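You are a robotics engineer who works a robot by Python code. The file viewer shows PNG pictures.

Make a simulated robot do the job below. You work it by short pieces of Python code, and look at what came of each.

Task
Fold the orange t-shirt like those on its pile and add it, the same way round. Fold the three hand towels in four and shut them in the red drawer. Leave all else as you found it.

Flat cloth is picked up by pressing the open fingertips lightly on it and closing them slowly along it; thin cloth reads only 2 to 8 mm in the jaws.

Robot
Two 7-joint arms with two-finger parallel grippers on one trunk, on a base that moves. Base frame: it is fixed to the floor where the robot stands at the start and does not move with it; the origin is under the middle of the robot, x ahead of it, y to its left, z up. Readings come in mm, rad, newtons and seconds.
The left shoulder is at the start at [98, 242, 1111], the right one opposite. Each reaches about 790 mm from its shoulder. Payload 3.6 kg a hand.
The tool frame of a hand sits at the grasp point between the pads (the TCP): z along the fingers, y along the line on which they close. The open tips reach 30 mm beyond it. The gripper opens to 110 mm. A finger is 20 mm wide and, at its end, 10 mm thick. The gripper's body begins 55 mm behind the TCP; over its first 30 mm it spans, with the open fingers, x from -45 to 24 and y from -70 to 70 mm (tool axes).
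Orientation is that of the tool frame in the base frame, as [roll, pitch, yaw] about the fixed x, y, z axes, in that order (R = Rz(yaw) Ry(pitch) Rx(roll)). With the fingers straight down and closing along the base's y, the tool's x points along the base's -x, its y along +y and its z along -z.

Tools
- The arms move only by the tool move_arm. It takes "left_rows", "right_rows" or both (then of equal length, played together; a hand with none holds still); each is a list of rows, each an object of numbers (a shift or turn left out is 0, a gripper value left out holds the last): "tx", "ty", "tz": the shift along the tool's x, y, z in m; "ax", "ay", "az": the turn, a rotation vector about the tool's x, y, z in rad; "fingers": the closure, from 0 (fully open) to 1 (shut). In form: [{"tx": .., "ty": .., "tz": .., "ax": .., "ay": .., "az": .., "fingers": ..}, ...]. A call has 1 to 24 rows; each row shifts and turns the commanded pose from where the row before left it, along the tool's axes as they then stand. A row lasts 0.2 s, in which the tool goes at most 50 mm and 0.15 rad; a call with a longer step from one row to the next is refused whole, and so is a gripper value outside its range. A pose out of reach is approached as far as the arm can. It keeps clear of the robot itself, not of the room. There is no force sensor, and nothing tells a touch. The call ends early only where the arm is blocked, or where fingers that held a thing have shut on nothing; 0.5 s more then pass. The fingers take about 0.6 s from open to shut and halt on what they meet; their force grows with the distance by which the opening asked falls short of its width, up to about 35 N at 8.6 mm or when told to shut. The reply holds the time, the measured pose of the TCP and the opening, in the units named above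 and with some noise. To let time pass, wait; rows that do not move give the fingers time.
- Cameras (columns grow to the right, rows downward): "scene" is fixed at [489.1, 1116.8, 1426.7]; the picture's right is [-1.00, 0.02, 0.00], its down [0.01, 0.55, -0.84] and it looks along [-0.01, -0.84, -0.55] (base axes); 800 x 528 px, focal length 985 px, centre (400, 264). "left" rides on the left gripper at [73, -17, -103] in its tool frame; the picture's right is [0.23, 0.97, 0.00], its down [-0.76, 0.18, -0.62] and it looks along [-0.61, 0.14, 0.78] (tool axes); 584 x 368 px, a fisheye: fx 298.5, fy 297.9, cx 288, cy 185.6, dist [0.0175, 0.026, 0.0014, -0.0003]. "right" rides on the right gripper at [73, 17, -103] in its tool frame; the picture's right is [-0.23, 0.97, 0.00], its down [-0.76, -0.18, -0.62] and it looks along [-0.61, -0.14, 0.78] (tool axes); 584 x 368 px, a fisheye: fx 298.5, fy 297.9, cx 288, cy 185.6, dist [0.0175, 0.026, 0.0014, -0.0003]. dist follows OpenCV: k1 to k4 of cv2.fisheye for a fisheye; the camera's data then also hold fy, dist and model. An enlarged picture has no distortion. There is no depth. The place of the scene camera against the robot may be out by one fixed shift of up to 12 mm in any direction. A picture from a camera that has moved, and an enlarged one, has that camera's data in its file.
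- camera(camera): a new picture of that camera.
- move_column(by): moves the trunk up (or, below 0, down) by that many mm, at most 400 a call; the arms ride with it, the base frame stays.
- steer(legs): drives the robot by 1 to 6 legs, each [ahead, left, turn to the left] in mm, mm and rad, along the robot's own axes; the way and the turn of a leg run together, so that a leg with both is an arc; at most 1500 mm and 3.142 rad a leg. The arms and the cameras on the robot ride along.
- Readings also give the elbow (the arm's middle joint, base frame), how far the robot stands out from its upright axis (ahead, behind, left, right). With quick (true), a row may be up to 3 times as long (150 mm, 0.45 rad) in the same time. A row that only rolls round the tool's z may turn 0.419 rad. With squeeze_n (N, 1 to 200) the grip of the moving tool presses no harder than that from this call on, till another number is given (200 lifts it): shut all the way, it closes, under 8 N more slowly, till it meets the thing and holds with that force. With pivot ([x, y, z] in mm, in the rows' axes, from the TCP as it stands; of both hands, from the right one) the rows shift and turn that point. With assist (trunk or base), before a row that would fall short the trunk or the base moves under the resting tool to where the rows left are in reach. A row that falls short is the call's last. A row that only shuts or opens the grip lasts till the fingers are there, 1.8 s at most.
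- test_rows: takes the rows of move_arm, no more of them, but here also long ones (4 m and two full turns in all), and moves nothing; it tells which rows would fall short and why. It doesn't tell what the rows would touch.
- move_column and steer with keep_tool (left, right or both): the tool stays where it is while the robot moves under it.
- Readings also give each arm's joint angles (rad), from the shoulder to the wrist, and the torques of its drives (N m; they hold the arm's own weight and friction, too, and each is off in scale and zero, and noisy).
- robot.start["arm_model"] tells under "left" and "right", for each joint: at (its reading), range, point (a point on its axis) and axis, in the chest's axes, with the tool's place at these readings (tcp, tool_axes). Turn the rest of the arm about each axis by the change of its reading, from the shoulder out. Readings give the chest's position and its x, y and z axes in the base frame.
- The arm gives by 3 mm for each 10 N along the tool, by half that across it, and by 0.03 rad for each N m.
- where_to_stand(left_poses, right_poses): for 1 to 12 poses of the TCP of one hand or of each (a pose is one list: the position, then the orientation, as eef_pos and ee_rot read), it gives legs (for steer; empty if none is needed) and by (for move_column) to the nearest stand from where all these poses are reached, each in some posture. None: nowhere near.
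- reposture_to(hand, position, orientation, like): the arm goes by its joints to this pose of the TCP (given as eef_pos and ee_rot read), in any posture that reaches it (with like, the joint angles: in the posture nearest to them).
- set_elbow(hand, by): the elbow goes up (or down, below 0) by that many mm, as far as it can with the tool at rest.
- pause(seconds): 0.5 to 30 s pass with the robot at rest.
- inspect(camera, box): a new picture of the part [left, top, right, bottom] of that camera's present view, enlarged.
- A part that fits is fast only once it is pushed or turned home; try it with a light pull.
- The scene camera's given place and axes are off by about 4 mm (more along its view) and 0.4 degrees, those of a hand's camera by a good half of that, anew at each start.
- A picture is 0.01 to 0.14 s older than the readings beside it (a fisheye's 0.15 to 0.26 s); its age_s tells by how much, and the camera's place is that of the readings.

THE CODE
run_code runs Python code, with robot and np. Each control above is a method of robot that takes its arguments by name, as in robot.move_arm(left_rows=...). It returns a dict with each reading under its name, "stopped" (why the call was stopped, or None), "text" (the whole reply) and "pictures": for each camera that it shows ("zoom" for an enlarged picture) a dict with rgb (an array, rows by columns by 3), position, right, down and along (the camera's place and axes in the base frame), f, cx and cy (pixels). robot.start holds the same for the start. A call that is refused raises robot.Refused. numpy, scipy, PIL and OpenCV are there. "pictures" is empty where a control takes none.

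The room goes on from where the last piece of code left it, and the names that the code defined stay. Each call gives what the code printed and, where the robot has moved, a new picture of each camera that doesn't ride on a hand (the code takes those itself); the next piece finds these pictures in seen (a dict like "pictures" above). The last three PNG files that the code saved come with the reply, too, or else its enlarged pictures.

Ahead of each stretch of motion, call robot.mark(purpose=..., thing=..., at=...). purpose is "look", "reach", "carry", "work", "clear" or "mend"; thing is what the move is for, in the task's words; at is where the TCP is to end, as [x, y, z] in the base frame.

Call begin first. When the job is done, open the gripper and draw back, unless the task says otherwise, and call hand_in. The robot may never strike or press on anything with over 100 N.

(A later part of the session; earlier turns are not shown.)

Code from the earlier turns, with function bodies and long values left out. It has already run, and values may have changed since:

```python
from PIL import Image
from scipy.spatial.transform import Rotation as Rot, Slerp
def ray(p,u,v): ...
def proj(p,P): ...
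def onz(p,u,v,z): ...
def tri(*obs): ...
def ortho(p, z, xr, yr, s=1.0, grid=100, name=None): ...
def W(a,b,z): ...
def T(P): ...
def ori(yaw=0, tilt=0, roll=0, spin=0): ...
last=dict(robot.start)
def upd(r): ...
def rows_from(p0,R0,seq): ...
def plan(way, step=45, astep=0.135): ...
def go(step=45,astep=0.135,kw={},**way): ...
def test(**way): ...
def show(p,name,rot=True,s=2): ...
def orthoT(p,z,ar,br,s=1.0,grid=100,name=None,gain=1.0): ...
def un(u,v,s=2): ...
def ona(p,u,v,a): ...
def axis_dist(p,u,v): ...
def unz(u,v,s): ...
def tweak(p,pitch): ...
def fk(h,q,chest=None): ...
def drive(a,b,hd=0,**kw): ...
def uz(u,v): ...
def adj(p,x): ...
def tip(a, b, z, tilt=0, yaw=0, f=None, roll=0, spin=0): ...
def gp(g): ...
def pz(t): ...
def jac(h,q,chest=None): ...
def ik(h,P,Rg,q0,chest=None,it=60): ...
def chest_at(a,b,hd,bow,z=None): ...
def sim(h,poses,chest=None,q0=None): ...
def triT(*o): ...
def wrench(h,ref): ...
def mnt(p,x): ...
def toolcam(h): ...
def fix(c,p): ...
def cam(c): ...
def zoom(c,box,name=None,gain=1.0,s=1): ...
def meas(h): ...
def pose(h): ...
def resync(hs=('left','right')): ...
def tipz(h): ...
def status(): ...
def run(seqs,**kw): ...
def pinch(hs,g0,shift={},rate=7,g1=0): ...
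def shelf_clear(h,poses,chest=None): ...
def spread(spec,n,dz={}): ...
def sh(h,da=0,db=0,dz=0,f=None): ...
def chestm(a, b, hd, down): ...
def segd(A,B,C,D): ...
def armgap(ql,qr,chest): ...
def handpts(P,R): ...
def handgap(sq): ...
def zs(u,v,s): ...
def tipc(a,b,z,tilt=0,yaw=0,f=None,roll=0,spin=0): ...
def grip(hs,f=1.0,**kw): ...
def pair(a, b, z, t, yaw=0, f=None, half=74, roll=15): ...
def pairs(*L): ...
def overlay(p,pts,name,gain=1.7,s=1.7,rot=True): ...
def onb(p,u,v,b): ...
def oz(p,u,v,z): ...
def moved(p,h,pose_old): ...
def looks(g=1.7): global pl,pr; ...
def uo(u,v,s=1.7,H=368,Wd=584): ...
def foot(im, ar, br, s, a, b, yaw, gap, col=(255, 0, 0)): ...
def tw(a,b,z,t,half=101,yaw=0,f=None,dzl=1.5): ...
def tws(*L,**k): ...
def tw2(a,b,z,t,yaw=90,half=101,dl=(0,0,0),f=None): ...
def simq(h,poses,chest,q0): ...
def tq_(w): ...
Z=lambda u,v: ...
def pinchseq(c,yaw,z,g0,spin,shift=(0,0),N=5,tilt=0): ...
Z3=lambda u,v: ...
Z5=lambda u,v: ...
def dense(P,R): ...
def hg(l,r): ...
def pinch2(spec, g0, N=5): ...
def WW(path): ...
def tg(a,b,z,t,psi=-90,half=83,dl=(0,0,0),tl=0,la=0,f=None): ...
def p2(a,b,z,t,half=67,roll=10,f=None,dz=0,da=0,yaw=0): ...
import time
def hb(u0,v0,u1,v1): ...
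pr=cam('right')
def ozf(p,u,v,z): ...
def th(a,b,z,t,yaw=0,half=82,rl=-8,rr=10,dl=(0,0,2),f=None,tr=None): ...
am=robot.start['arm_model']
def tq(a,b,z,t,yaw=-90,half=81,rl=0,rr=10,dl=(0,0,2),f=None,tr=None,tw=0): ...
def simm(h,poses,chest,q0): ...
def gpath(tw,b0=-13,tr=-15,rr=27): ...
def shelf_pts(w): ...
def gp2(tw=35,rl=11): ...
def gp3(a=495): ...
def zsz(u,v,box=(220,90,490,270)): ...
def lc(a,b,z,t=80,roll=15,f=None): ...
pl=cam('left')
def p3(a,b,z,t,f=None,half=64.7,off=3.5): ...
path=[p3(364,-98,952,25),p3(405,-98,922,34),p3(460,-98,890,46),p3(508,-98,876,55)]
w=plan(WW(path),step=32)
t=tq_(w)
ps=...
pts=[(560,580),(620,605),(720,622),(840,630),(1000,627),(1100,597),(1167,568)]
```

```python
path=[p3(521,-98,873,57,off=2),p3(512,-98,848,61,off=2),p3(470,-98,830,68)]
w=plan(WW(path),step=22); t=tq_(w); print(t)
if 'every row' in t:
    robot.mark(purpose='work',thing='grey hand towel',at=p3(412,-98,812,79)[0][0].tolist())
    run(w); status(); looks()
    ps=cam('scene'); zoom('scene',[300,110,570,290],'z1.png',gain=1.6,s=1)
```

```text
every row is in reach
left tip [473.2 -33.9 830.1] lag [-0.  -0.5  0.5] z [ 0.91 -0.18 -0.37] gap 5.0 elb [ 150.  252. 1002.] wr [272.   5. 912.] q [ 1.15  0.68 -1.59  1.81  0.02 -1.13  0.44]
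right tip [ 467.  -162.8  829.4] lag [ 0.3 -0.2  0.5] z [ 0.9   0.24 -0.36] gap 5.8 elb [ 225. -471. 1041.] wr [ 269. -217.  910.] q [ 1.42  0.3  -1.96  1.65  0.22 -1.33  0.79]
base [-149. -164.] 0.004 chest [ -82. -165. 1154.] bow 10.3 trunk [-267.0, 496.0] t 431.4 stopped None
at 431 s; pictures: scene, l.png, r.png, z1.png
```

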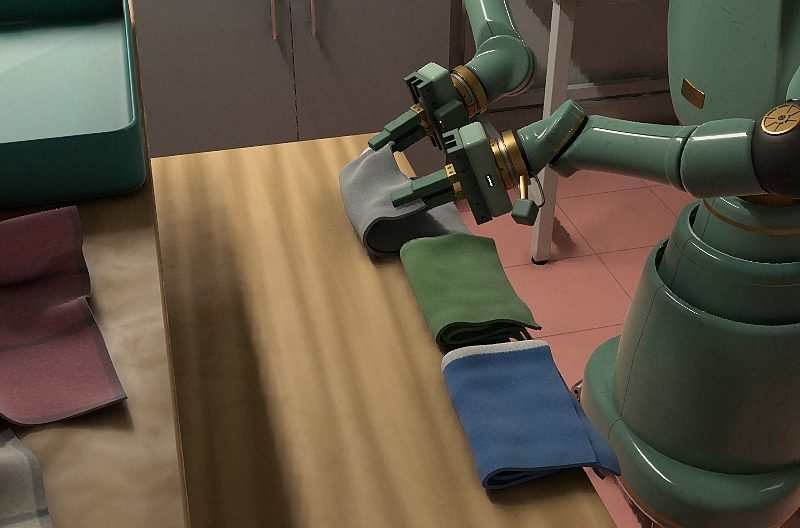

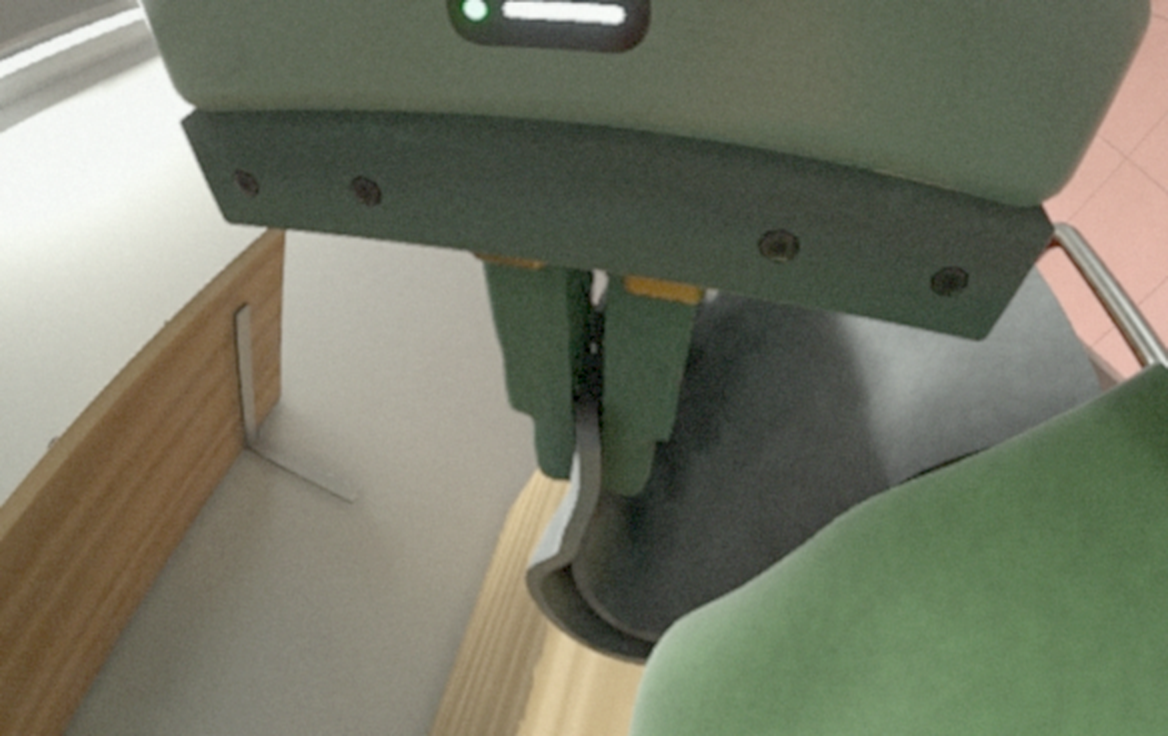

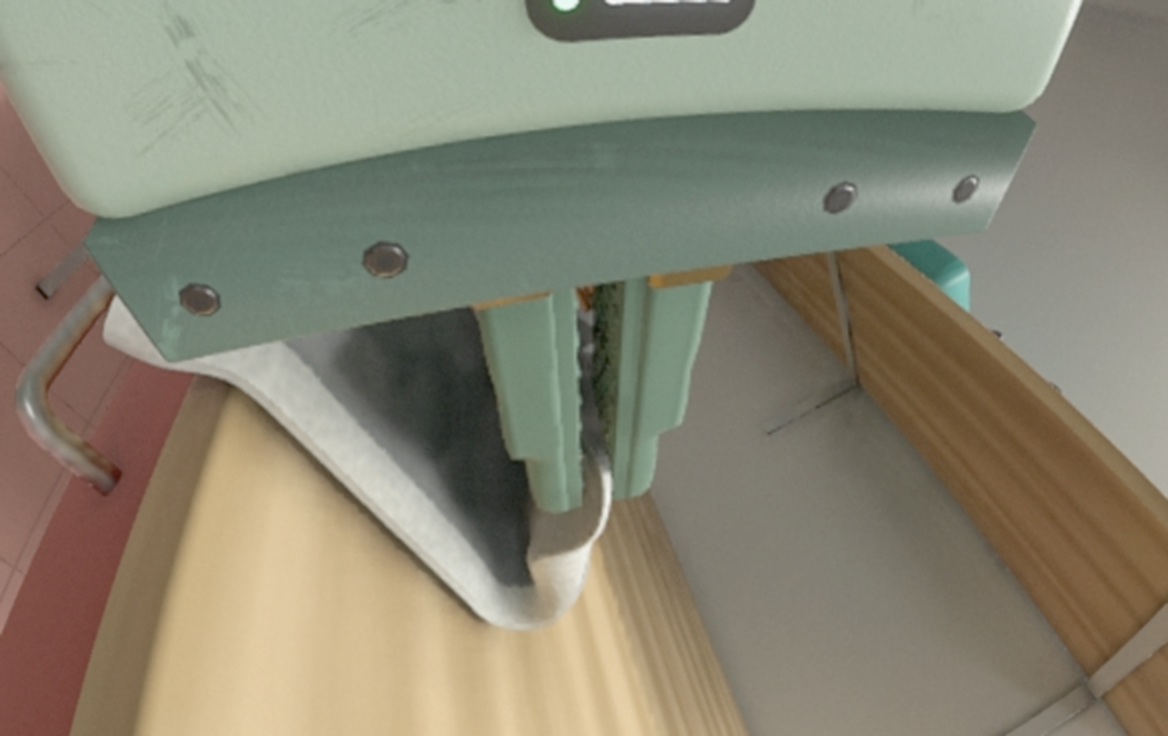

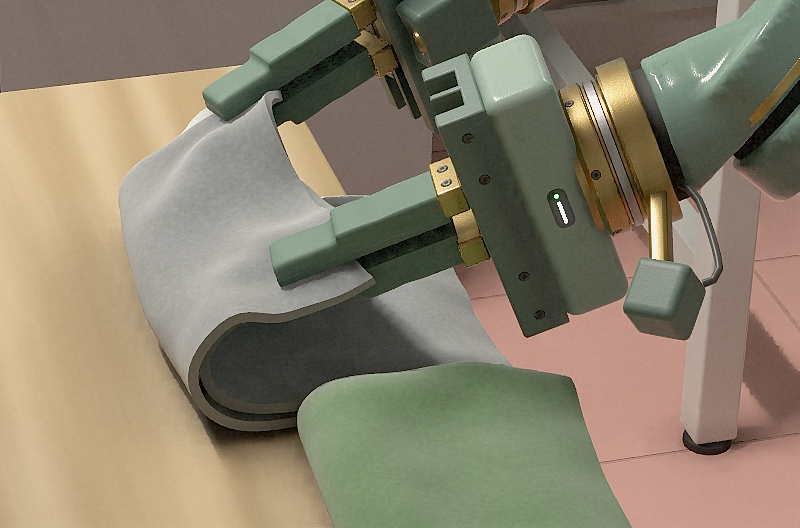

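```python
print('R tail',[onb(pr,*un(104,340),b) for b in (-172,-178,-184)],'edge',[onb(pr,*un(232,383),b) for b in (-172,-178,-184)])
print('L tail',[oz(pl,*un(u,v),z) for z in (775,783) for u,v in ((1040,270),(1075,330),(1102,383))])
print('scene',[oz(ps,u,v,z) for z in (772,782) for u,v in ((457,205),(463,220),(471,234))])
```

```text
R tail [array([ 372., -172.,  773.]), array([ 371., -178.,  778.]), array([ 370., -184.,  784.])] edge [array([ 394., -172.,  787.]), array([ 392., -178.,  792.]), array([ 389., -184.,  797.])]
L tail [array([376., -43., 775.]), array([377., -23., 775.]), array([377.,  -9., 775.]), array([374., -33., 783.]), array([375., -14., 783.]), array([375.,  -2., 783.])]
scene [array([ 372., -101.,  772.]), array([376., -62., 772.]), array([377., -27., 772.]), array([378., -84., 782.]), array([382., -46., 782.]), array([382., -11., 782.])]
at 431 s; pictures: none, as the robot has not moved
```

```python
run(plan(WW([p3(440,-98,818,74,off=2.5),p3(411,-98,815,80,off=2.5)]),step=18))
zoom('scene',[320,130,590,310],'z0.png',gain=1.6,s=1)
robot.mark(purpose='clear',thing='grey hand towel',at=p3(335,-98,820,80)[0][0].tolist())
grip(['left','right'],gp(22))
run(plan(WW([p3(365,-98,813,80,off=2.5),p3(335,-98,815,80,off=2.5)]),step=24)); status(); looks()
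ps=cam('scene'); zoom('scene',[320,130,590,310],'z1.png',gain=1.6,s=1)
```

```text
left tip [337.  -33.3 815.9] lag [-0.5 -0.   0.1] z [ 0.97 -0.17 -0.17] gap 22.1 elb [ 75. 273. 950.] wr [123.   4. 854.] q [ 0.79  0.77 -1.63  2.07 -0.45 -1.48  0.67]
right tip [ 332.8 -162.9  814.3] lag [ 0.3 -0.3  0.8] z [ 0.95  0.24 -0.17] gap 22.0 elb [ 173. -481.  957.] wr [ 123. -217.  852.] q [ 1.1   0.33 -1.98  1.89 -0.07 -1.86  0.92]
base [-149. -164.] 0.004 chest [ -82. -164. 1154.] bow 10.3 trunk [-267.0, 496.0] t 434.6 stopped None
at 436 s; pictures: scene, l.png, r.png, z1.png
```

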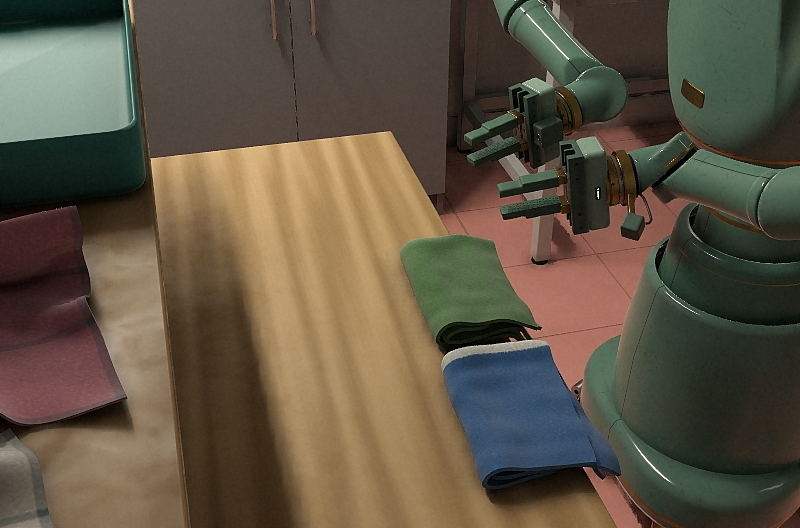

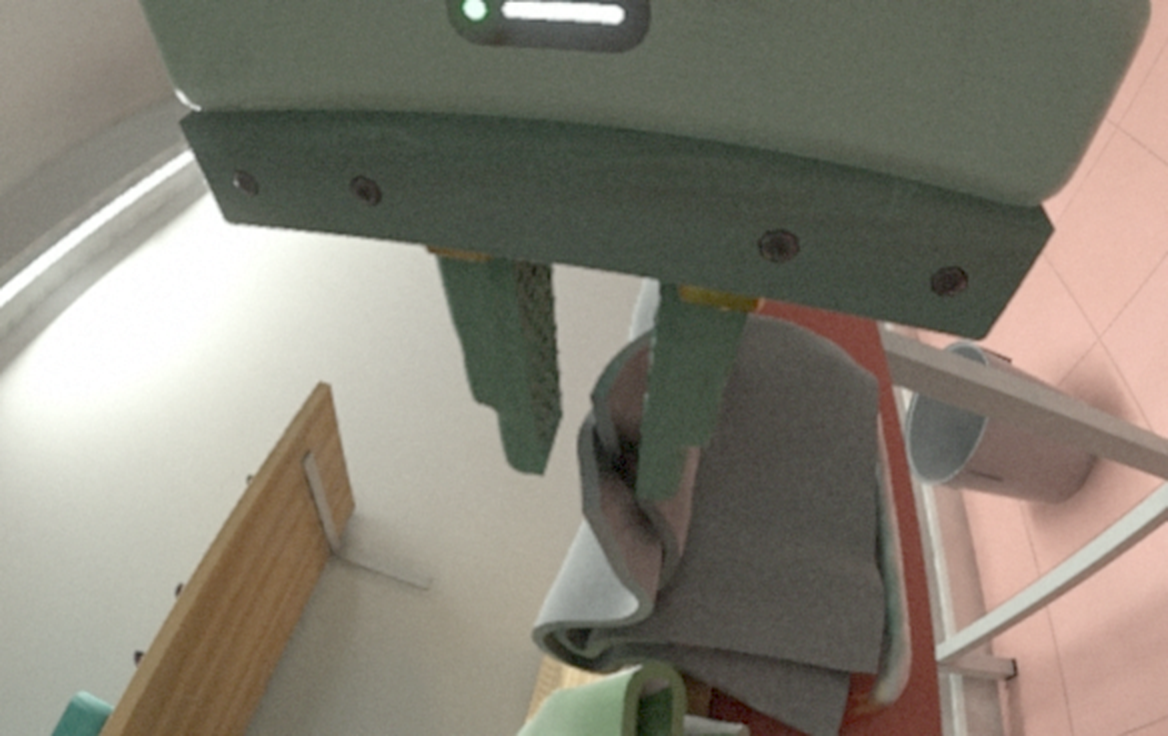

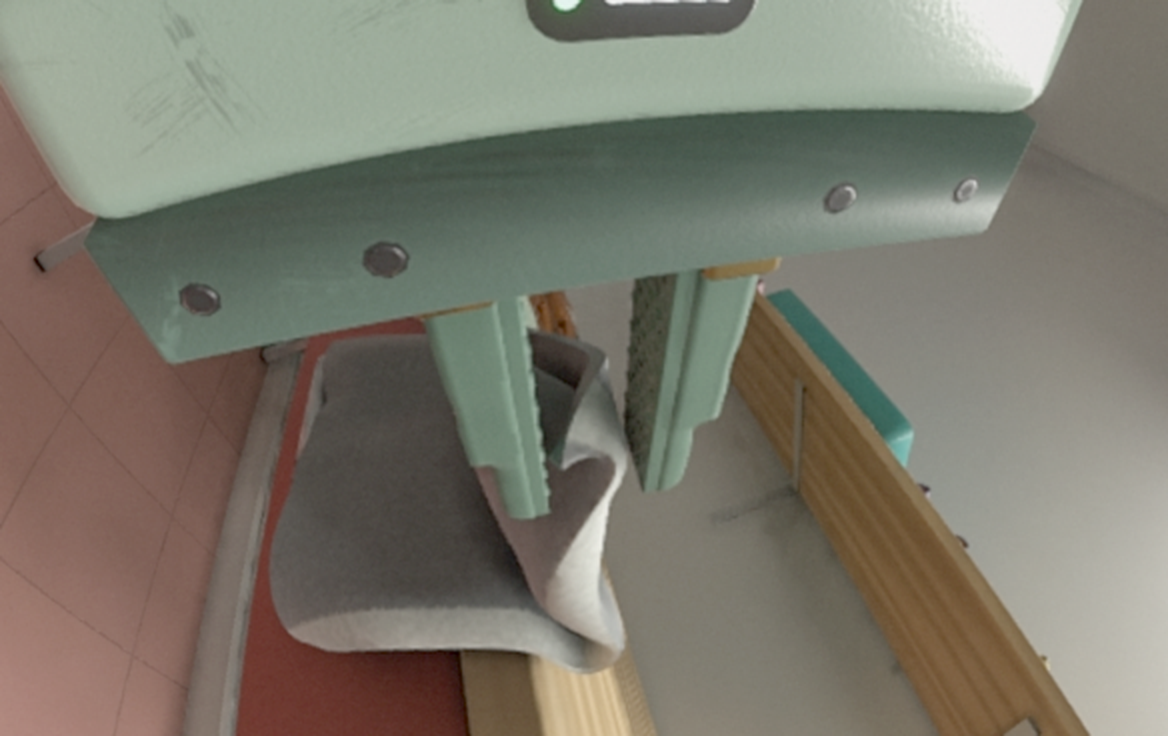

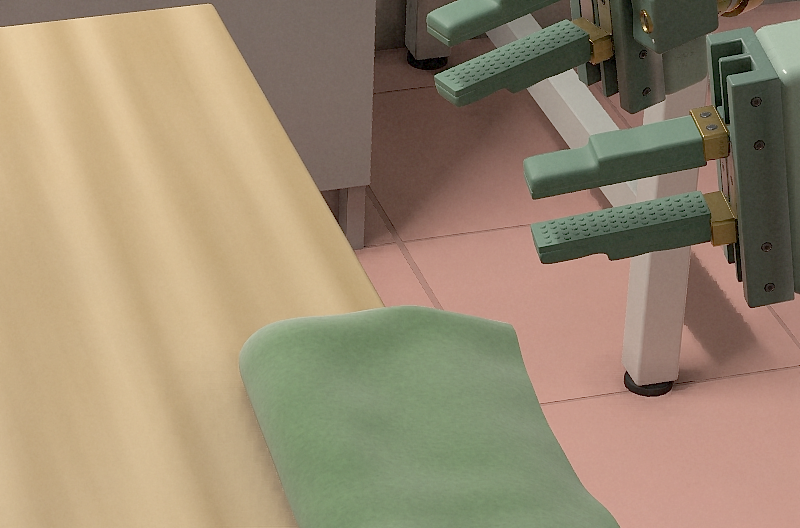

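```python
looks(); ps=cam('scene'); Image.open('z0.png').save('z0b.png'); status()
```

```text
left tip [337.  -33.3 815.9] lag [-0.5 -0.   0.1] z [ 0.97 -0.17 -0.17] gap 22.1 elb [ 75. 273. 950.] wr [123.   4. 854.] q [ 0.79  0.77 -1.63  2.07 -0.45 -1.48  0.67]
right tip [ 332.8 -162.9  814.3] lag [ 0.3 -0.3  0.8] z [ 0.95  0.24 -0.17] gap 22.0 elb [ 173. -481.  957.] wr [ 123. -217.  852.] q [ 1.1   0.33 -1.98  1.89 -0.07 -1.86  0.92]
base [-149. -164.] 0.004 chest [ -82. -164. 1154.] bow 10.3 trunk [-267.0, 496.0] t 434.6 stopped None
at 437 s; pictures: l.png, r.png, z0b.png
```

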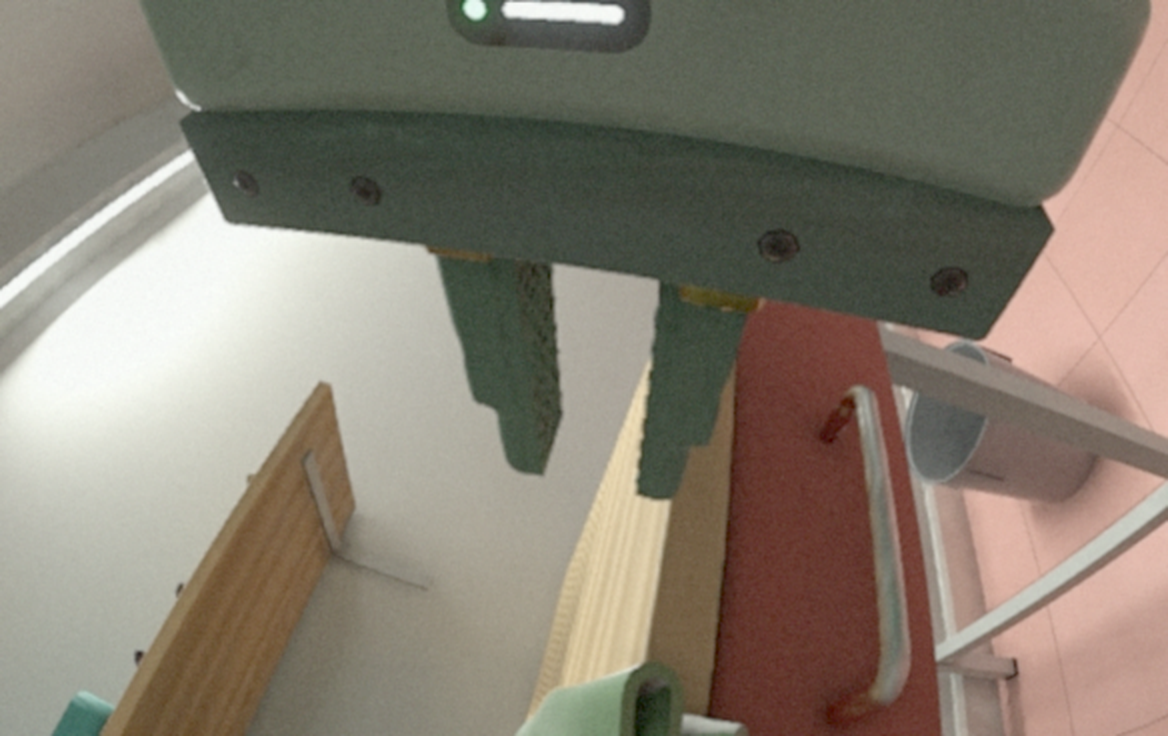

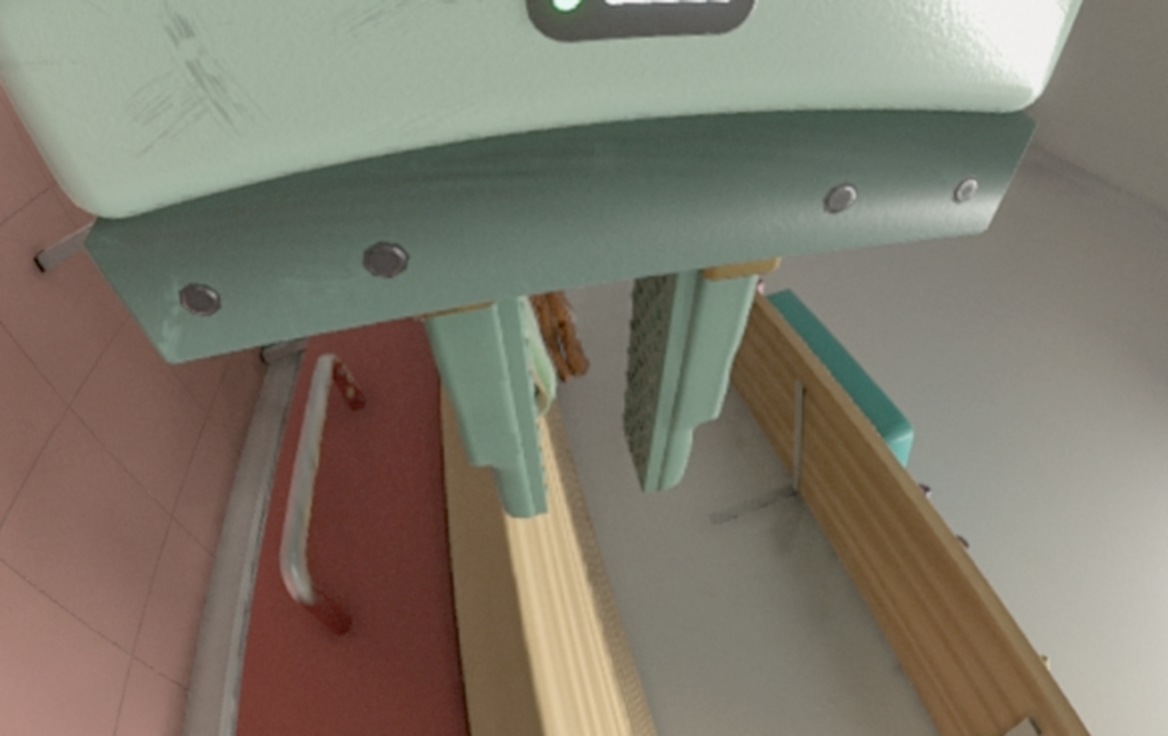

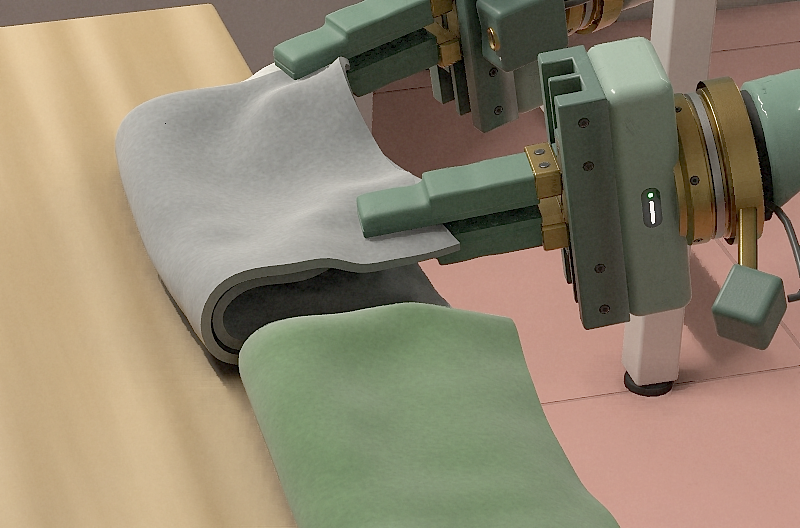

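```python
def p6(P,Rm): return list(map(float,P))+list(map(float,Rot.from_matrix(Rm).as_euler('xyz')))
for z in (150,100,70,50,30,15,3):
    for tl in (0,15):
        P,Rm,_=tipc(330,-90,z,tl)
        try:
            r=robot.where_to_stand(right_poses=[p6(P,Rm)])
            print(z,tl,r['text'][:200])
        except Exception as e: print(z,tl,'ERR',e)
print(proj(ps,W(350,-90,0)),proj(ps,W(250,-90,0)),proj(ps,W(150,-90,0)))
print(robot.start['text'][:1500])
```

```text
150 0 legs: None
by: None
150 15 legs: None
by: None
100 0 legs: None
by: None
100 15 legs: None
by: None
70 0 legs: None
by: None
70 15 legs: None
by: None
50 0 legs: None
by: None
50 15 legs: None
by: None
30 0 legs: None
by: None
30 15 legs: None
by: None
15 0 legs: None
by: None
15 15 legs: None
by: None
3 0 legs: None
by: None
3 15 legs: None
by: None
(array(455.79915352), array(588.83017662)) (array(509.75948827), array(577.13952492)) (array(562.42710563), array(565.72894392))
time_s: 0.0
left_eef_pos: [319.3, 346.5, 1019.6]
left_ee_rot: [3.142, -0.005, 3.141]
left_finger_gap: 110.0
left_joint angles: [1.189, 1.506, -0.522, 2.431, 2.822, -2.417, 1.881]
left_joint torques: [6.08, 5.01, 5.53, -2.07, -0.02, 0.06, 0.02]
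left_elbow: [141.0, 551.9, 1111.9]
right_eef_pos: [345.8, 42.8, 1007.8]
right_ee_rot: [-3.133, -0.002, 3.14]
right_finger_gap: 110.0
right_joint angles: [2.251, 0.084, -1.672, 1.939, 2.478, -1.635, 2.279]
right_joint torques: [12.31, 3.77, 5.24, -0.35, 0.27, 0.15, 0.03]
right_elbow: [381.0, -238.8, 1247.2]
trunk travel left (down, up): [-228.0, 535.0]
robot x, y, heading: [0.9, -3.1, 0.002]
stands out: [450.0, 270.0, 620.0, 300.0]
chest position: [79.5, 0.3, 1115.1]
chest axes: [[0.9756, 0.0, -0.2197], [0.0, 1.0, -0.0002], [0.2197, 0.0002, 0.9756]]
at 437 s; pictures: scene
```

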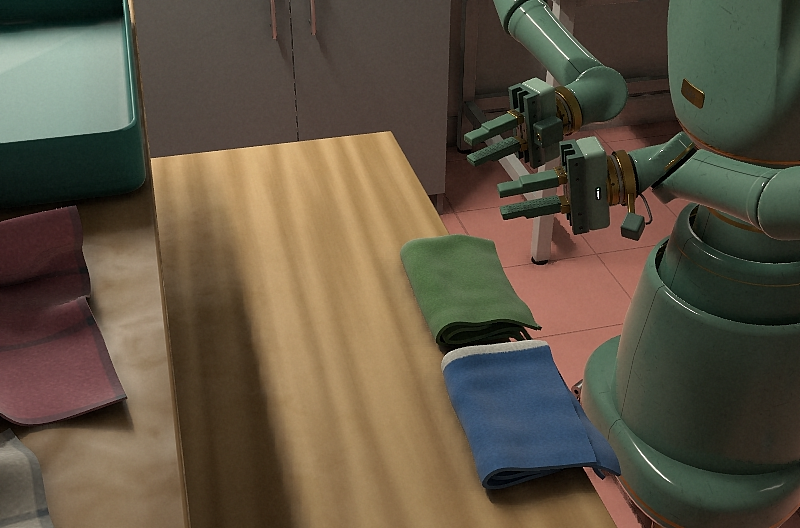

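```python
for z in (500,400,300,250,200,170):
    out=[]
    for (a,b) in ((330,-90),(100,-450),(-100,-480)):
        for kw in (dict(),dict(tilt=15),dict(roll=-15)):
            P,Rm,_=tipc(a,b,z,**kw)
            r=robot.where_to_stand(right_poses=[p6(P,Rm)])
            out.append((r.get('legs') and np.round(r['legs']).tolist(), r.get('by')))
    print(z,out)
```

```text
500 [([[0.0, 75.0, 0.0]], -200.0), ([], -200.0), ([[0.0, 0.0, 0.0]], -200.0), ([], 0.0), ([], 0.0), ([], 0.0), ([], 0.0), ([], 0.0), ([], 0.0)]
400 [([[75.0, 75.0, 0.0]], -200.0), ([[0.0, 75.0, 0.0]], -200.0), ([[150.0, 75.0, 0.0]], -200.0), ([], -100.0), ([], -100.0), ([], -100.0), ([], -100.0), ([], -100.0), ([], -100.0)]
300 [([[150.0, 150.0, 0.0]], -200.0), ([[150.0, 150.0, 0.0]], -200.0), ([[150.0, 225.0, 0.0]], -200.0), ([], -200.0), ([], -200.0), ([], -200.0), ([], -200.0), ([], -200.0), ([], -200.0)]
250 [([[225.0, 300.0, 0.0]], -200.0), ([[225.0, 300.0, 0.0]], -200.0), ([[225.0, 300.0, 0.0], [0.0, 0.0, 0.0]], -200.0), ([], -200.0), ([], -200.0), ([], -200.0), ([[-75.0, 0.0, 0.0]], -200.0), ([[-150.0, -75.0, 0.0]], -200.0), ([[-75.0, 0.0, 0.0]], -200.0)]
200 [([[225.0, 300.0, 0.0]], -200.0), ([[225.0, 300.0, 0.0]], -200.0), ([[225.0, 300.0, 0.0]], -200.0), ([], -200.0), ([], -200.0), ([], -200.0), ([[0.0, 0.0, -0.0]], -200.0), ([[-150.0, -75.0, 0.0]], -200.0), ([[-75.0, 0.0, 0.0]], -200.0)]
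170 [([[225.0, 300.0, 0.0]], -200.0), ([[225.0, 300.0, 0.0]], -200.0), ([[225.0, 300.0, 0.0]], -200.0), ([], -200.0), ([], -200.0), ([], -200.0), ([[-75.0, 0.0, 0.0]], -200.0), ([[-75.0, 0.0, 0.0], [0.0, 0.0, -0.0]], -200.0), ([[-75.0, 0.0, 0.0]], -200.0)]
at 437 s; pictures: scene
```

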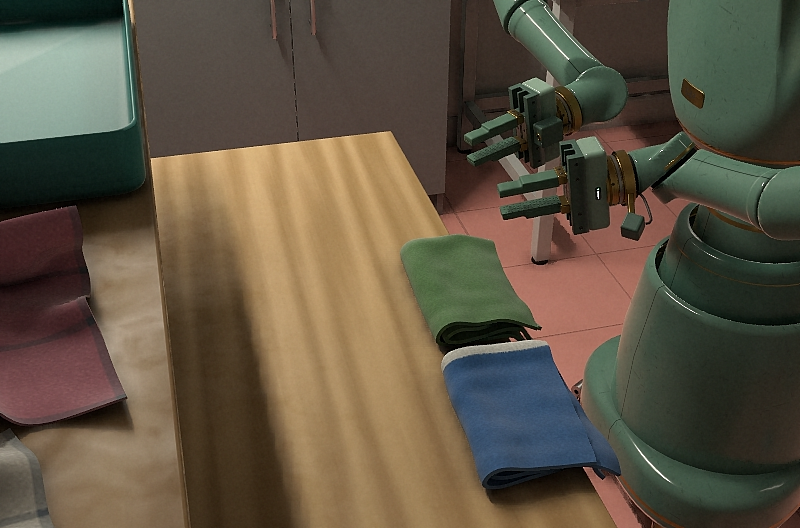

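```python
l=tipc(310,-20,815,22,roll=8,spin=90,f=gp(100))
w=plan(dict(left=[l])); t=tq_(w); print(t,min(hg(x,pose('right')) for x in w['left']))
if 'every row' in t:
    robot.mark(purpose='mend',thing='grey hand towel',at=l[0].tolist())
    run(w); status(); looks(1.5)
```

```text
every row is in reach 60
left tip [310.1 -19.9 813.3] lag [ 0.1  0.1 -0.3] z [ 0.37  0.14 -0.92] gap 100.3 elb [138. 217. 955.] wr [ 228.  -51. 1017.] q [ 0.94  0.55 -1.15  2.12  1.43 -2.38  0.56]
right tip [ 333.  -162.7  814. ] lag [ 0.5 -0.1  0.5] z [ 0.95  0.24 -0.17] gap 21.8 elb [ 173. -481.  957.] wr [ 123. -217.  852.] q [ 1.1   0.33 -1.98  1.89 -0.07 -1.86  0.92]
base [-149. -164.] 0.004 chest [ -82. -165. 1154.] bow 10.3 trunk [-267.0, 496.0] t 438.6 stopped None
at 439 s; pictures: scene, l.png, r.png
```

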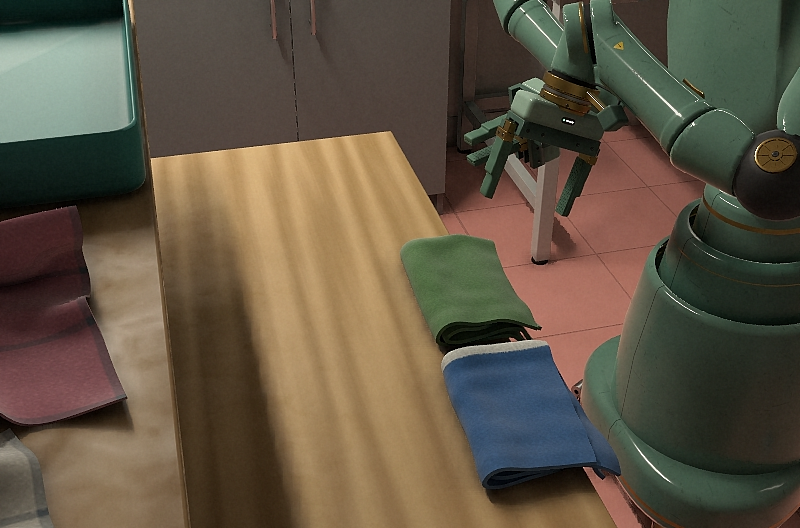

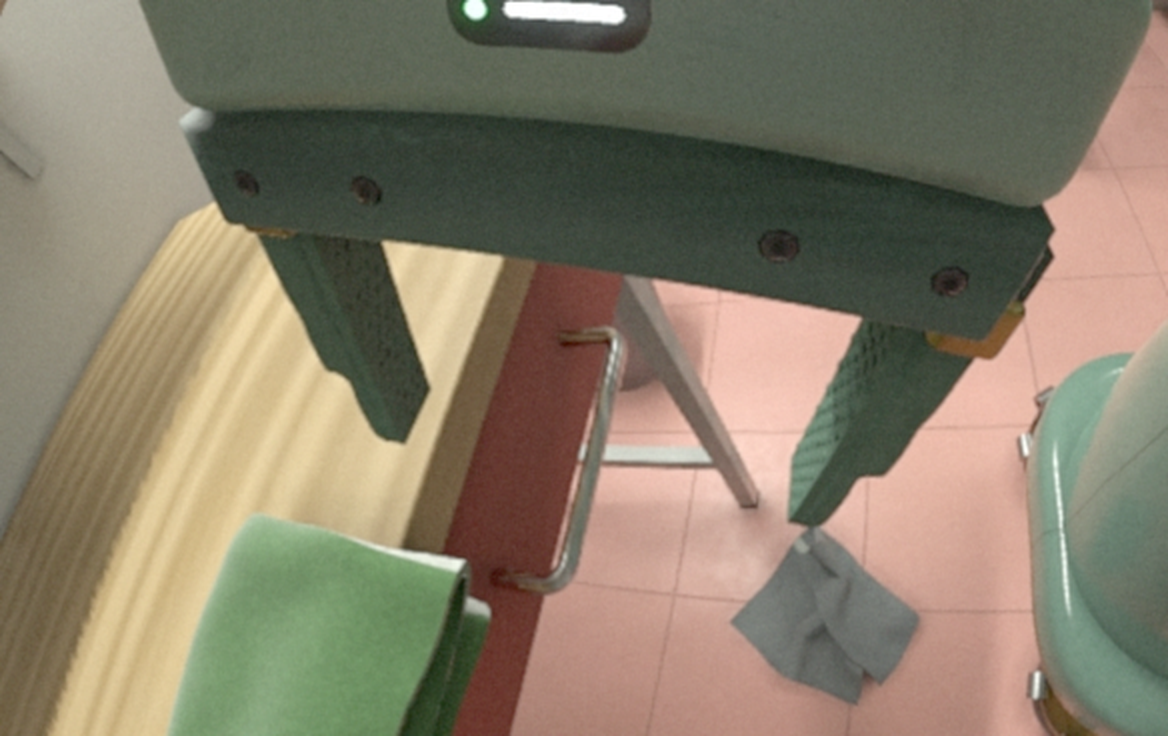

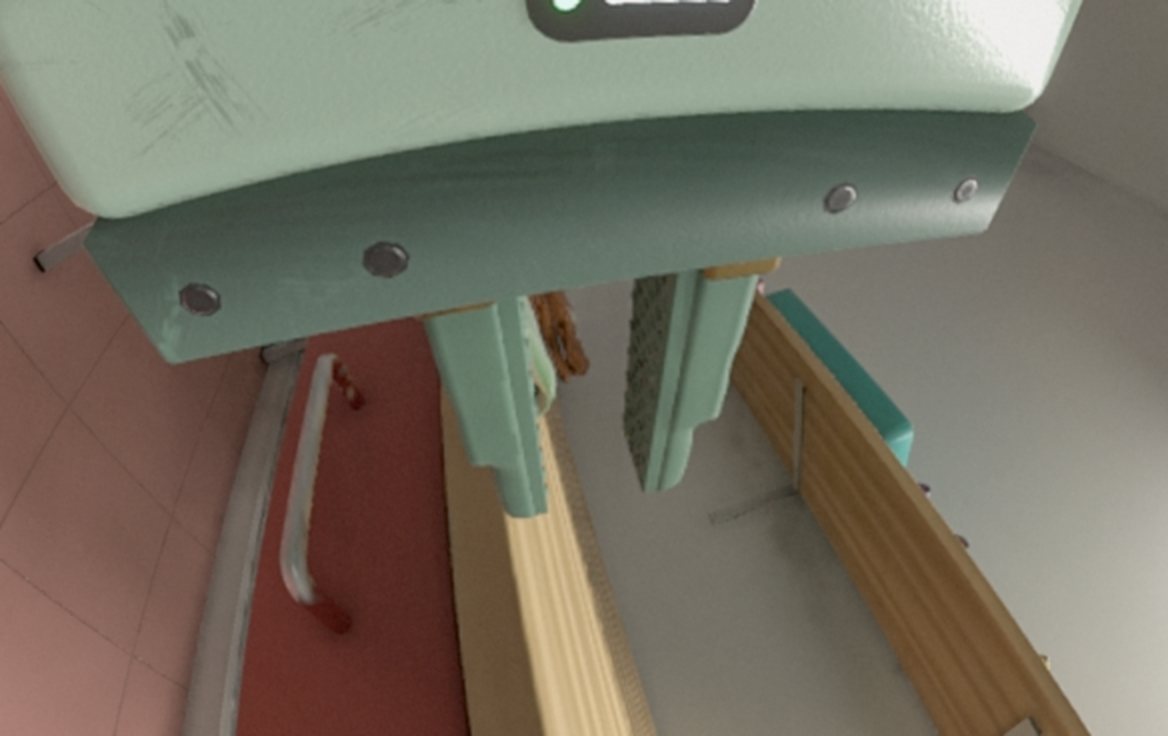

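```python
zl=zoom('left',hb(700,490,960,730),'z1.png',gain=1.4,s=1.6)
for u,v in ((732,622),(812,527),(918,620),(880,682),(857,703),(780,672),(748,505)): print((u,v),oz(pl,*un(u,v),5))
for h in ('left','right'):
    print(h,np.round(am[h]['point']).tolist(),np.round(am[h]['axis'],2).tolist(),am[h]['at'],am[h]['tcp'],am[h]['slides'])
print(last['text'][:1500])
```

```text
(732, 622) [449. -92.   5.]
(812, 527) [ 341. -256.    5.]
(918, 620) [ 166. -115.    5.]
(880, 682) [215. -21.   5.]
(857, 703) [245.  12.   5.]
(780, 672) [364. -23.   5.]
(748, 505) [ 451. -289.    5.]
left [[19.0, 173.0, 0.0], [19.0, 242.0, 0.0], [25.0, 335.0, -2.0], [61.0, 552.0, 11.0], [122.0, 498.0, 63.0], [214.0, 346.0, 146.0], [225.0, 346.0, 92.0]] [[0.0, -1.0, -0.0], [0.37, -0.0, 0.93], [-0.06, -1.0, 0.02], [0.62, -0.06, -0.78], [-0.47, 0.78, -0.42], [-0.91, 0.26, 0.31], [-0.22, 0.0, 0.98]] [1.18805, 1.50674, -0.52116, 2.43212, 2.82237, -2.41676, 1.88181] [254.4, 346.1, -40.0] [False, False, False, False, False, False, False]
right [[19.0, -174.0, 0.0], [19.0, -242.0, 0.0], [92.0, -250.0, 59.0], [265.0, -239.0, 195.0], [272.0, -143.0, 189.0], [241.0, 44.0, 140.0], [253.0, 44.0, 86.0]] [[0.0, -1.0, -0.0], [0.63, 0.0, -0.78], [0.77, -0.08, 0.63], [-0.62, 0.1, 0.78], [-0.16, 0.95, -0.25], [0.75, 0.56, -0.35], [0.22, -0.01, -0.98]] [2.25078, 0.08343, -1.67237, 1.93924, 2.47819, -1.63625, 2.27957] [282.7, 42.4, -45.8] [False, False, False, False, False, False, False]
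time_s: 438.6
left_eef_pos: [296.4, 45.9, 842.2]
left_ee_rot: [2.756, -0.129, 1.855]
left_finger_gap: 100.3
left_joint angles: [0.939, 0.546, -1.147, 2.119, 1.426, -2.382, 0.56]
left_joint torques: [11.87, -0.12, 5.51, 3.29, -0.32, -0.32, 0.06]
left_elbow: [84.0, 243.0, 955.1]
right_eef_pos: [335.5, -94.9, 819.5]
right_ee_rot: [-1.742, 0.042, -1.094]
right_finger_gap: 21.8
right_joint angles: [1.098, 0.332, -1.983, 1.892, -0.068, -1.857, 0.925]
right_joint torques: [11.06, -0.33, 3.79, 6.29, -0.64, -0.42, 0.03]
right_elbow: [280.1, -428.0, 956.9]
left joints allow a turn about the tool's z of: [3.665, -3.316]
trunk travel left (down, up): [-267.0, 496.0]
robot x, y, heading: [-106.8, -193.6, 0.238]
stands out: [520.0, 320.0, 450.0, 380.0]
chest position: [-41.2, -179.1, 1153.5]
chest axes: [[0.9561, 0.2316, -0.1794], [-0.2354, 0.9719, 0.0], [0.1744, 0.0422, 0.9838]]
at 439 s; pictures: z1.png
```

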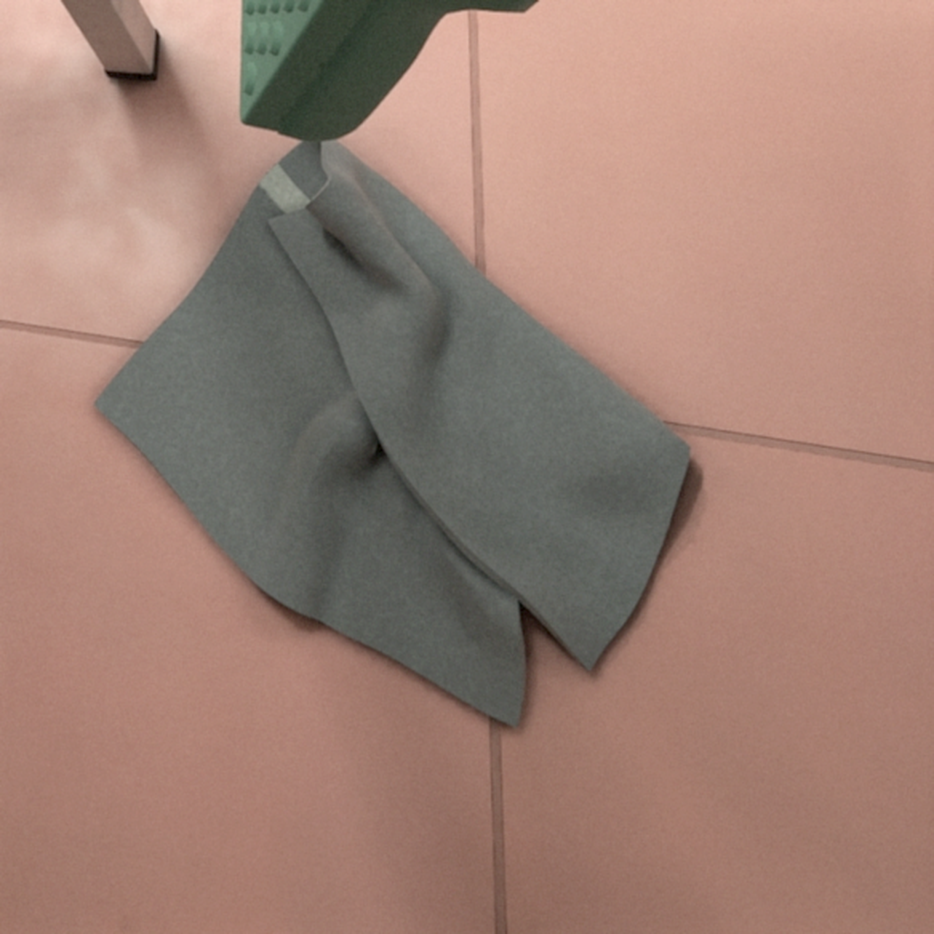

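```python
def trow(h,poses):
    rows=rows_from(*pose(h),poses); return robot.test_rows(**{h+'_rows':rows})['text']
for (a,b) in ((30,-500),(100,-480),(150,-420),(0,-540)):
    for z in (130,100,80,60,30):
        t=trow('right',[tipc(a+100,b,700,20,spin=-45),tipc(a,b,z,5,roll=-5,spin=-45)])
        print(a,b,z,t[-330:].replace('\n',' | '))
    print()
```

```text
30 -500 130 right hand would fall short: row 2 (row 2: the arm is stretched; short by 216.0 mm and 0.105 rad; the last pose is in reach with the trunk moved by -250.0 mm; with assist the robot looks for a place from which the rows are in reach)
30 -500 100 right hand would fall short: row 2 (row 2: the arm is stretched; short by 249.0 mm and 0.105 rad; the last pose is in reach with the trunk moved by -250.0 mm; with assist the robot looks for a place from which the rows are in reach)
30 -500 80 right hand would fall short: row 2 (row 2: the arm is stretched; short by 269.0 mm and 0.122 rad; the last pose is in reach with the trunk moved by -250.0 mm; with assist the robot looks for a place from which the rows are in reach)
30 -500 60 right hand would fall short: row 2 (row 2: the arm is stretched; short by 290.0 mm and 0.122 rad; no clear posture reaches the last pose from here; with assist the robot looks for a place from which the rows are in reach)
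30 -500 30 right hand would fall short: row 2 (row 2: the arm is stretched; short by 319.0 mm and 0.14 rad; no clear posture reaches the last pose from here; with assist the robot looks for a place from which the rows are in reach)

100 -480 130 right hand would fall short: row 2 (row 2: the arm is stretched; short by 229.0 mm and 0.105 rad; the last pose is in reach with the trunk moved by -250.0 mm; with assist the robot looks for a place from which the rows are in reach)
100 -480 100 right hand would fall short: row 2 (row 2: the arm is stretched; short by 261.0 mm and 0.122 rad; the last pose is in reach with the trunk moved by -250.0 mm; with assist the robot looks for a place from which the rows are in reach)
100 -480 80 right hand would fall short: row 2 (row 2: the arm is stretched; short by 281.0 mm and 0.122 rad; the last pose is in reach with the trunk moved by -250.0 mm; with assist the robot looks for a place from which the rows are in reach)
100 -480 60 right hand would fall short: row 2 (row 2: the arm is stretched; short by 301.0 mm and 0.122 rad; no clear posture reaches the last pose from here; with assist the robot looks for a place from which the rows are in reach)
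100 -480 30 right hand would fall short: row 2 (row 2: the arm is stretched; short by 331.0 mm and 0.14 rad; no clear posture reaches the last pose from here; with assist the robot looks for a place from which the rows are in reach)

150 -420 130 right hand would fall short: row 2 (row 2: the arm is stretched; short by 245.0 mm and 0.122 rad; the last pose is in reach with the trunk moved by -250.0 mm; with assist the robot looks for a place from which the rows are in reach)
150 -420 100 right hand would fall short: row 2 (row 2: the arm is stretched; short by 274.0 mm and 0.122 rad; the last pose is in reach with the trunk moved by -250.0 mm; with assist the robot looks for a place from which the rows are in reach)
150 -420 80 right hand would fall short: row 2 (row 2: the arm is stretched; short by 295.0 mm and 0.122 rad; the last pose is in reach with the trunk moved by -250.0 mm; with assist the robot looks for a place from which the rows are in reach)
150 -420 60 right hand would fall short: row 2 (row 2: the arm is stretched; short by 316.0 mm and 0.122 rad; no clear posture reaches the last pose from here; with assist the robot looks for a place from which the rows are in reach)
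150 -420 30 right hand would fall short: row 2 (row 2: the arm is stretched; short by 347.0 mm and 0.14 rad; no clear posture reaches the last pose from here; with assist the robot looks for a place from which the rows are in reach)

0 -540 130 right hand would fall short: row 2 (row 2: the arm is stretched; short by 224.0 mm and 0.105 rad; the last pose is in reach with the trunk moved by -250.0 mm; with assist the robot looks for a place from which the rows are in reach)
0 -540 100 right hand would fall short: row 2 (row 2: the arm is stretched; short by 253.0 mm and 0.105 rad; the last pose is in reach with the trunk moved by -250.0 mm; with assist the robot looks for a place from which the rows are in reach)
0 -540 80 right hand would fall short: row 2 (row 2: the arm is stretched; short by 274.0 mm and 0.122 rad; no clear posture reaches the last pose from here; with assist the robot looks for a place from which the rows are in reach)
0 -540 60 right hand would fall short: row 2 (row 2: the arm is stretched; short by 295.0 mm and 0.122 rad; no clear posture reaches the last pose from here; with assist the robot looks for a place from which the rows are in reach)
0 -540 30 right hand would fall short: row 2 (row 2: the arm is stretched; short by 324.0 mm and 0.14 rad; no clear posture reaches the last pose from here; with assist the robot looks for a place from which the rows are in reach)
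at 439 s; pictures: scene
```

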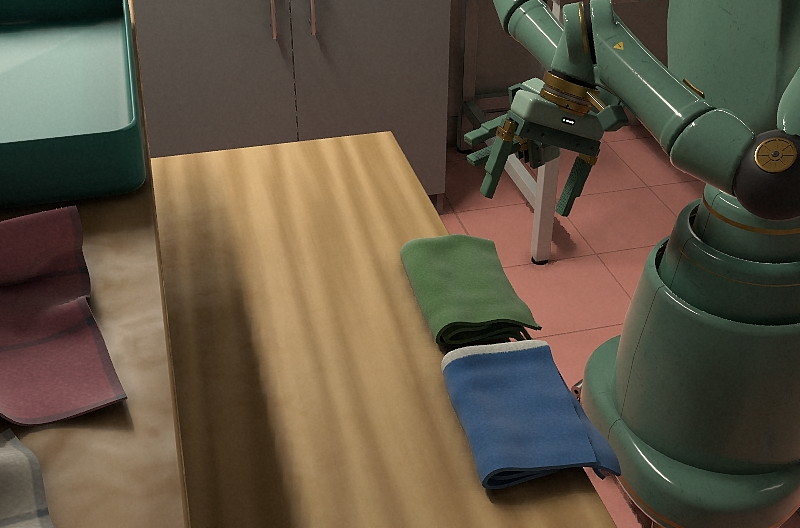

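```python
def reach_ok(a,b,z,tl,ro,sp=-45):
    t=trow('right',[tipc(a+100,b,700,20,spin=-45),tipc(a,b,z,tl,roll=ro,spin=sp)])
    return ('last pose is in reach' in t), t
B=(-149,-164)
t0=time.time()
for ra,rb in ((150,-330),(200,-300),(240,-280),(280,-260),(320,-240),(240,-330),(300,-200),(350,-242),(400,-242)):
    a,b=B[0]+ra,B[1]+rb
    tl=np.degrees(np.arctan2(ra-230,800)); ro=np.degrees(np.arctan2(rb+242,800))
    lo,hi=20,120
    if not reach_ok(a,b,hi,tl,ro)[0]: print(ra,rb,'none at 120'); continue
    for _ in range(5):
        m=(lo+hi)/2
        if reach_ok(a,b,m,tl,ro)[0]: hi=m
        else: lo=m
    print(ra,rb,round(hi),reach_ok(a,b,hi,tl,ro)[1][-150:-70])
print(time.time()-t0)
```

```text
150 -330 76  and 0.192 rad; the last pose is in reach with the trunk moved by -250.0 mm; wit
200 -300 73  and 0.175 rad; the last pose is in reach with the trunk moved by -250.0 mm; wit
240 -280 73 m and 0.14 rad; the last pose is in reach with the trunk moved by -250.0 mm; wit
280 -260 76 m and 0.14 rad; the last pose is in reach with the trunk moved by -250.0 mm; wit
320 -240 79  and 0.105 rad; the last pose is in reach with the trunk moved by -250.0 mm; wit
240 -330 76  and 0.157 rad; the last pose is in reach with the trunk moved by -250.0 mm; wit
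300 -200 79  and 0.122 rad; the last pose is in reach with the trunk moved by -250.0 mm; wit
350 -242 86  and 0.087 rad; the last pose is in reach with the trunk moved by -250.0 mm; wit
400 -242 95  and 0.087 rad; the last pose is in reach with the trunk moved by -250.0 mm; wit
21.324117183685303
at 439 s; pictures: scene
```

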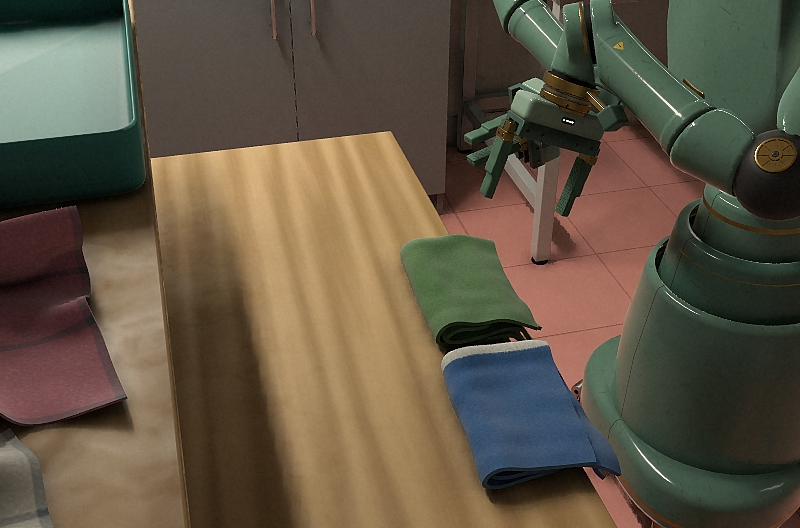

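```python
print(list(robot.start['pictures'].keys()))
pics=[(k_,v) for k_,v in globals().items() if isinstance(v,dict) and 'rgb' in v]
for k_,v in pics: print(k_,v['rgb'].shape,T(v['position']).round(0),T(v['along']).round(2))
for c in robot.start['pictures']:
    p=robot.start['pictures'][c]; im=(255*(p['rgb']/255.)**(1/1.4)).astype(np.uint8)
    Image.fromarray(im).resize((im.shape[1]*2,im.shape[0]*2),Image.LANCZOS).save(f'st_{c}.png')
```

```text
['scene', 'right', 'left']
S0 (528, 800, 3) [ 735.  973. 1427.] [-0.21 -0.81 -0.55]
L0 (368, 584, 3) [ 317.  263. 1123.] [ 0.62 -0.   -0.79]
R0 (368, 584, 3) [ 279.   -3. 1111.] [ 0.55 -0.29 -0.78]
L1 (368, 584, 3) [ 373.  232. 1107.] [ 0.85  0.46 -0.24]
ZP (584, 584, 3) [ 373.  232. 1107.] [ 0.85  0.46 -0.24]
L1b (368, 584, 3) [ 373.  232. 1107.] [ 0.85  0.46 -0.24]
R1b (368, 584, 3) [ 317.  -33. 1097.] [ 0.97 -0.06 -0.24]
Lc (368, 584, 3) [ 373.  232. 1107.] [ 0.85  0.46 -0.26]
Zc (584, 584, 3) [ 718.  774. 1002.] [ 0.91 -0.35 -0.2 ]
L2 (368, 584, 3) [ 392.  483. 1107.] [ 0.73  0.64 -0.24]
R2 (368, 584, 3) [ 398.  213. 1096.] [ 0.96  0.16 -0.24]
ZP2 (584, 584, 3) [ 392.  483. 1107.] [ 0.73  0.64 -0.24]
ZP3 (584, 584, 3) [ 398.  213. 1096.] [ 0.96  0.16 -0.24]
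L3 (368, 584, 3) [356. 326. 923.] [ 0.76  0.14 -0.64]
R3 (368, 584, 3) [397.  25. 889.] [ 0.92 -0.14 -0.37]
Sa (528, 800, 3) [ 733.  972. 1424.] [-0.21 -0.81 -0.55]
L4 (368, 584, 3) [630. 771. 909.] [ 0.87 -0.35 -0.35]
R4 (368, 584, 3) [672. 484. 883.] [ 0.55  0.81 -0.19]
S (528, 800, 3) [ 731.  972. 1425.] [-0.21 -0.81 -0.55]
Za (584, 584, 3) [630. 771. 909.] [ 0.87 -0.35 -0.35]
Zb (584, 584, 3) [672. 484. 883.] [ 0.55  0.81 -0.19]
Zs (528, 800, 3) [ 731.  972. 1425.] [-0.21 -0.81 -0.55]
pl (368, 584, 3) [243.  37. 943.] [ 0.46 -0.49 -0.74]
pr (368, 584, 3) [ 221. -263.  820.] [0.62 0.78 0.03]
zl (584, 584, 3) [243.  37. 943.] [ 0.46 -0.49 -0.74]
zr (584, 584, 3) [ 660. -320.  882.] [ 0.92 -0.11 -0.37]
plo (368, 584, 3) [629. 771. 908.] [ 0.87 -0.35 -0.34]
pro (368, 584, 3) [672. 484. 883.] [ 0.55  0.81 -0.19]
zr_old (584, 584, 3) [673. 495. 969.] [ 0.4   0.84 -0.38]
zo (584, 584, 3) [719. 500. 969.] [ 0.4   0.84 -0.38]
ps (528, 800, 3) [ 731.  972. 1425.] [-0.21 -0.81 -0.55]
z1 (528, 800, 3) [ 731.  972. 1425.] [-0.21 -0.81 -0.55]
s0 (528, 800, 3) [ 731.  972. 1425.] [-0.21 -0.81 -0.55]
z2 (584, 584, 3) [567. 172. 939.] [ 0.15 -0.6  -0.78]
z3 (584, 584, 3) [341.  75. 934.] [ 0.61 -0.   -0.79]
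z4 (528, 800, 3) [ 731.  972. 1425.] [-0.21 -0.81 -0.55]
zg (584, 584, 3) [ 427. -228. 1141.] [ 0.66  0.43 -0.62]
zp (528, 800, 3) [ 731.  972. 1425.] [-0.21 -0.81 -0.55]
A (528, 800, 3) [ 731.  972. 1425.] [-0.21 -0.81 -0.55]
at 439 s; pictures: st_scene.png, st_right.png, st_left.png
```

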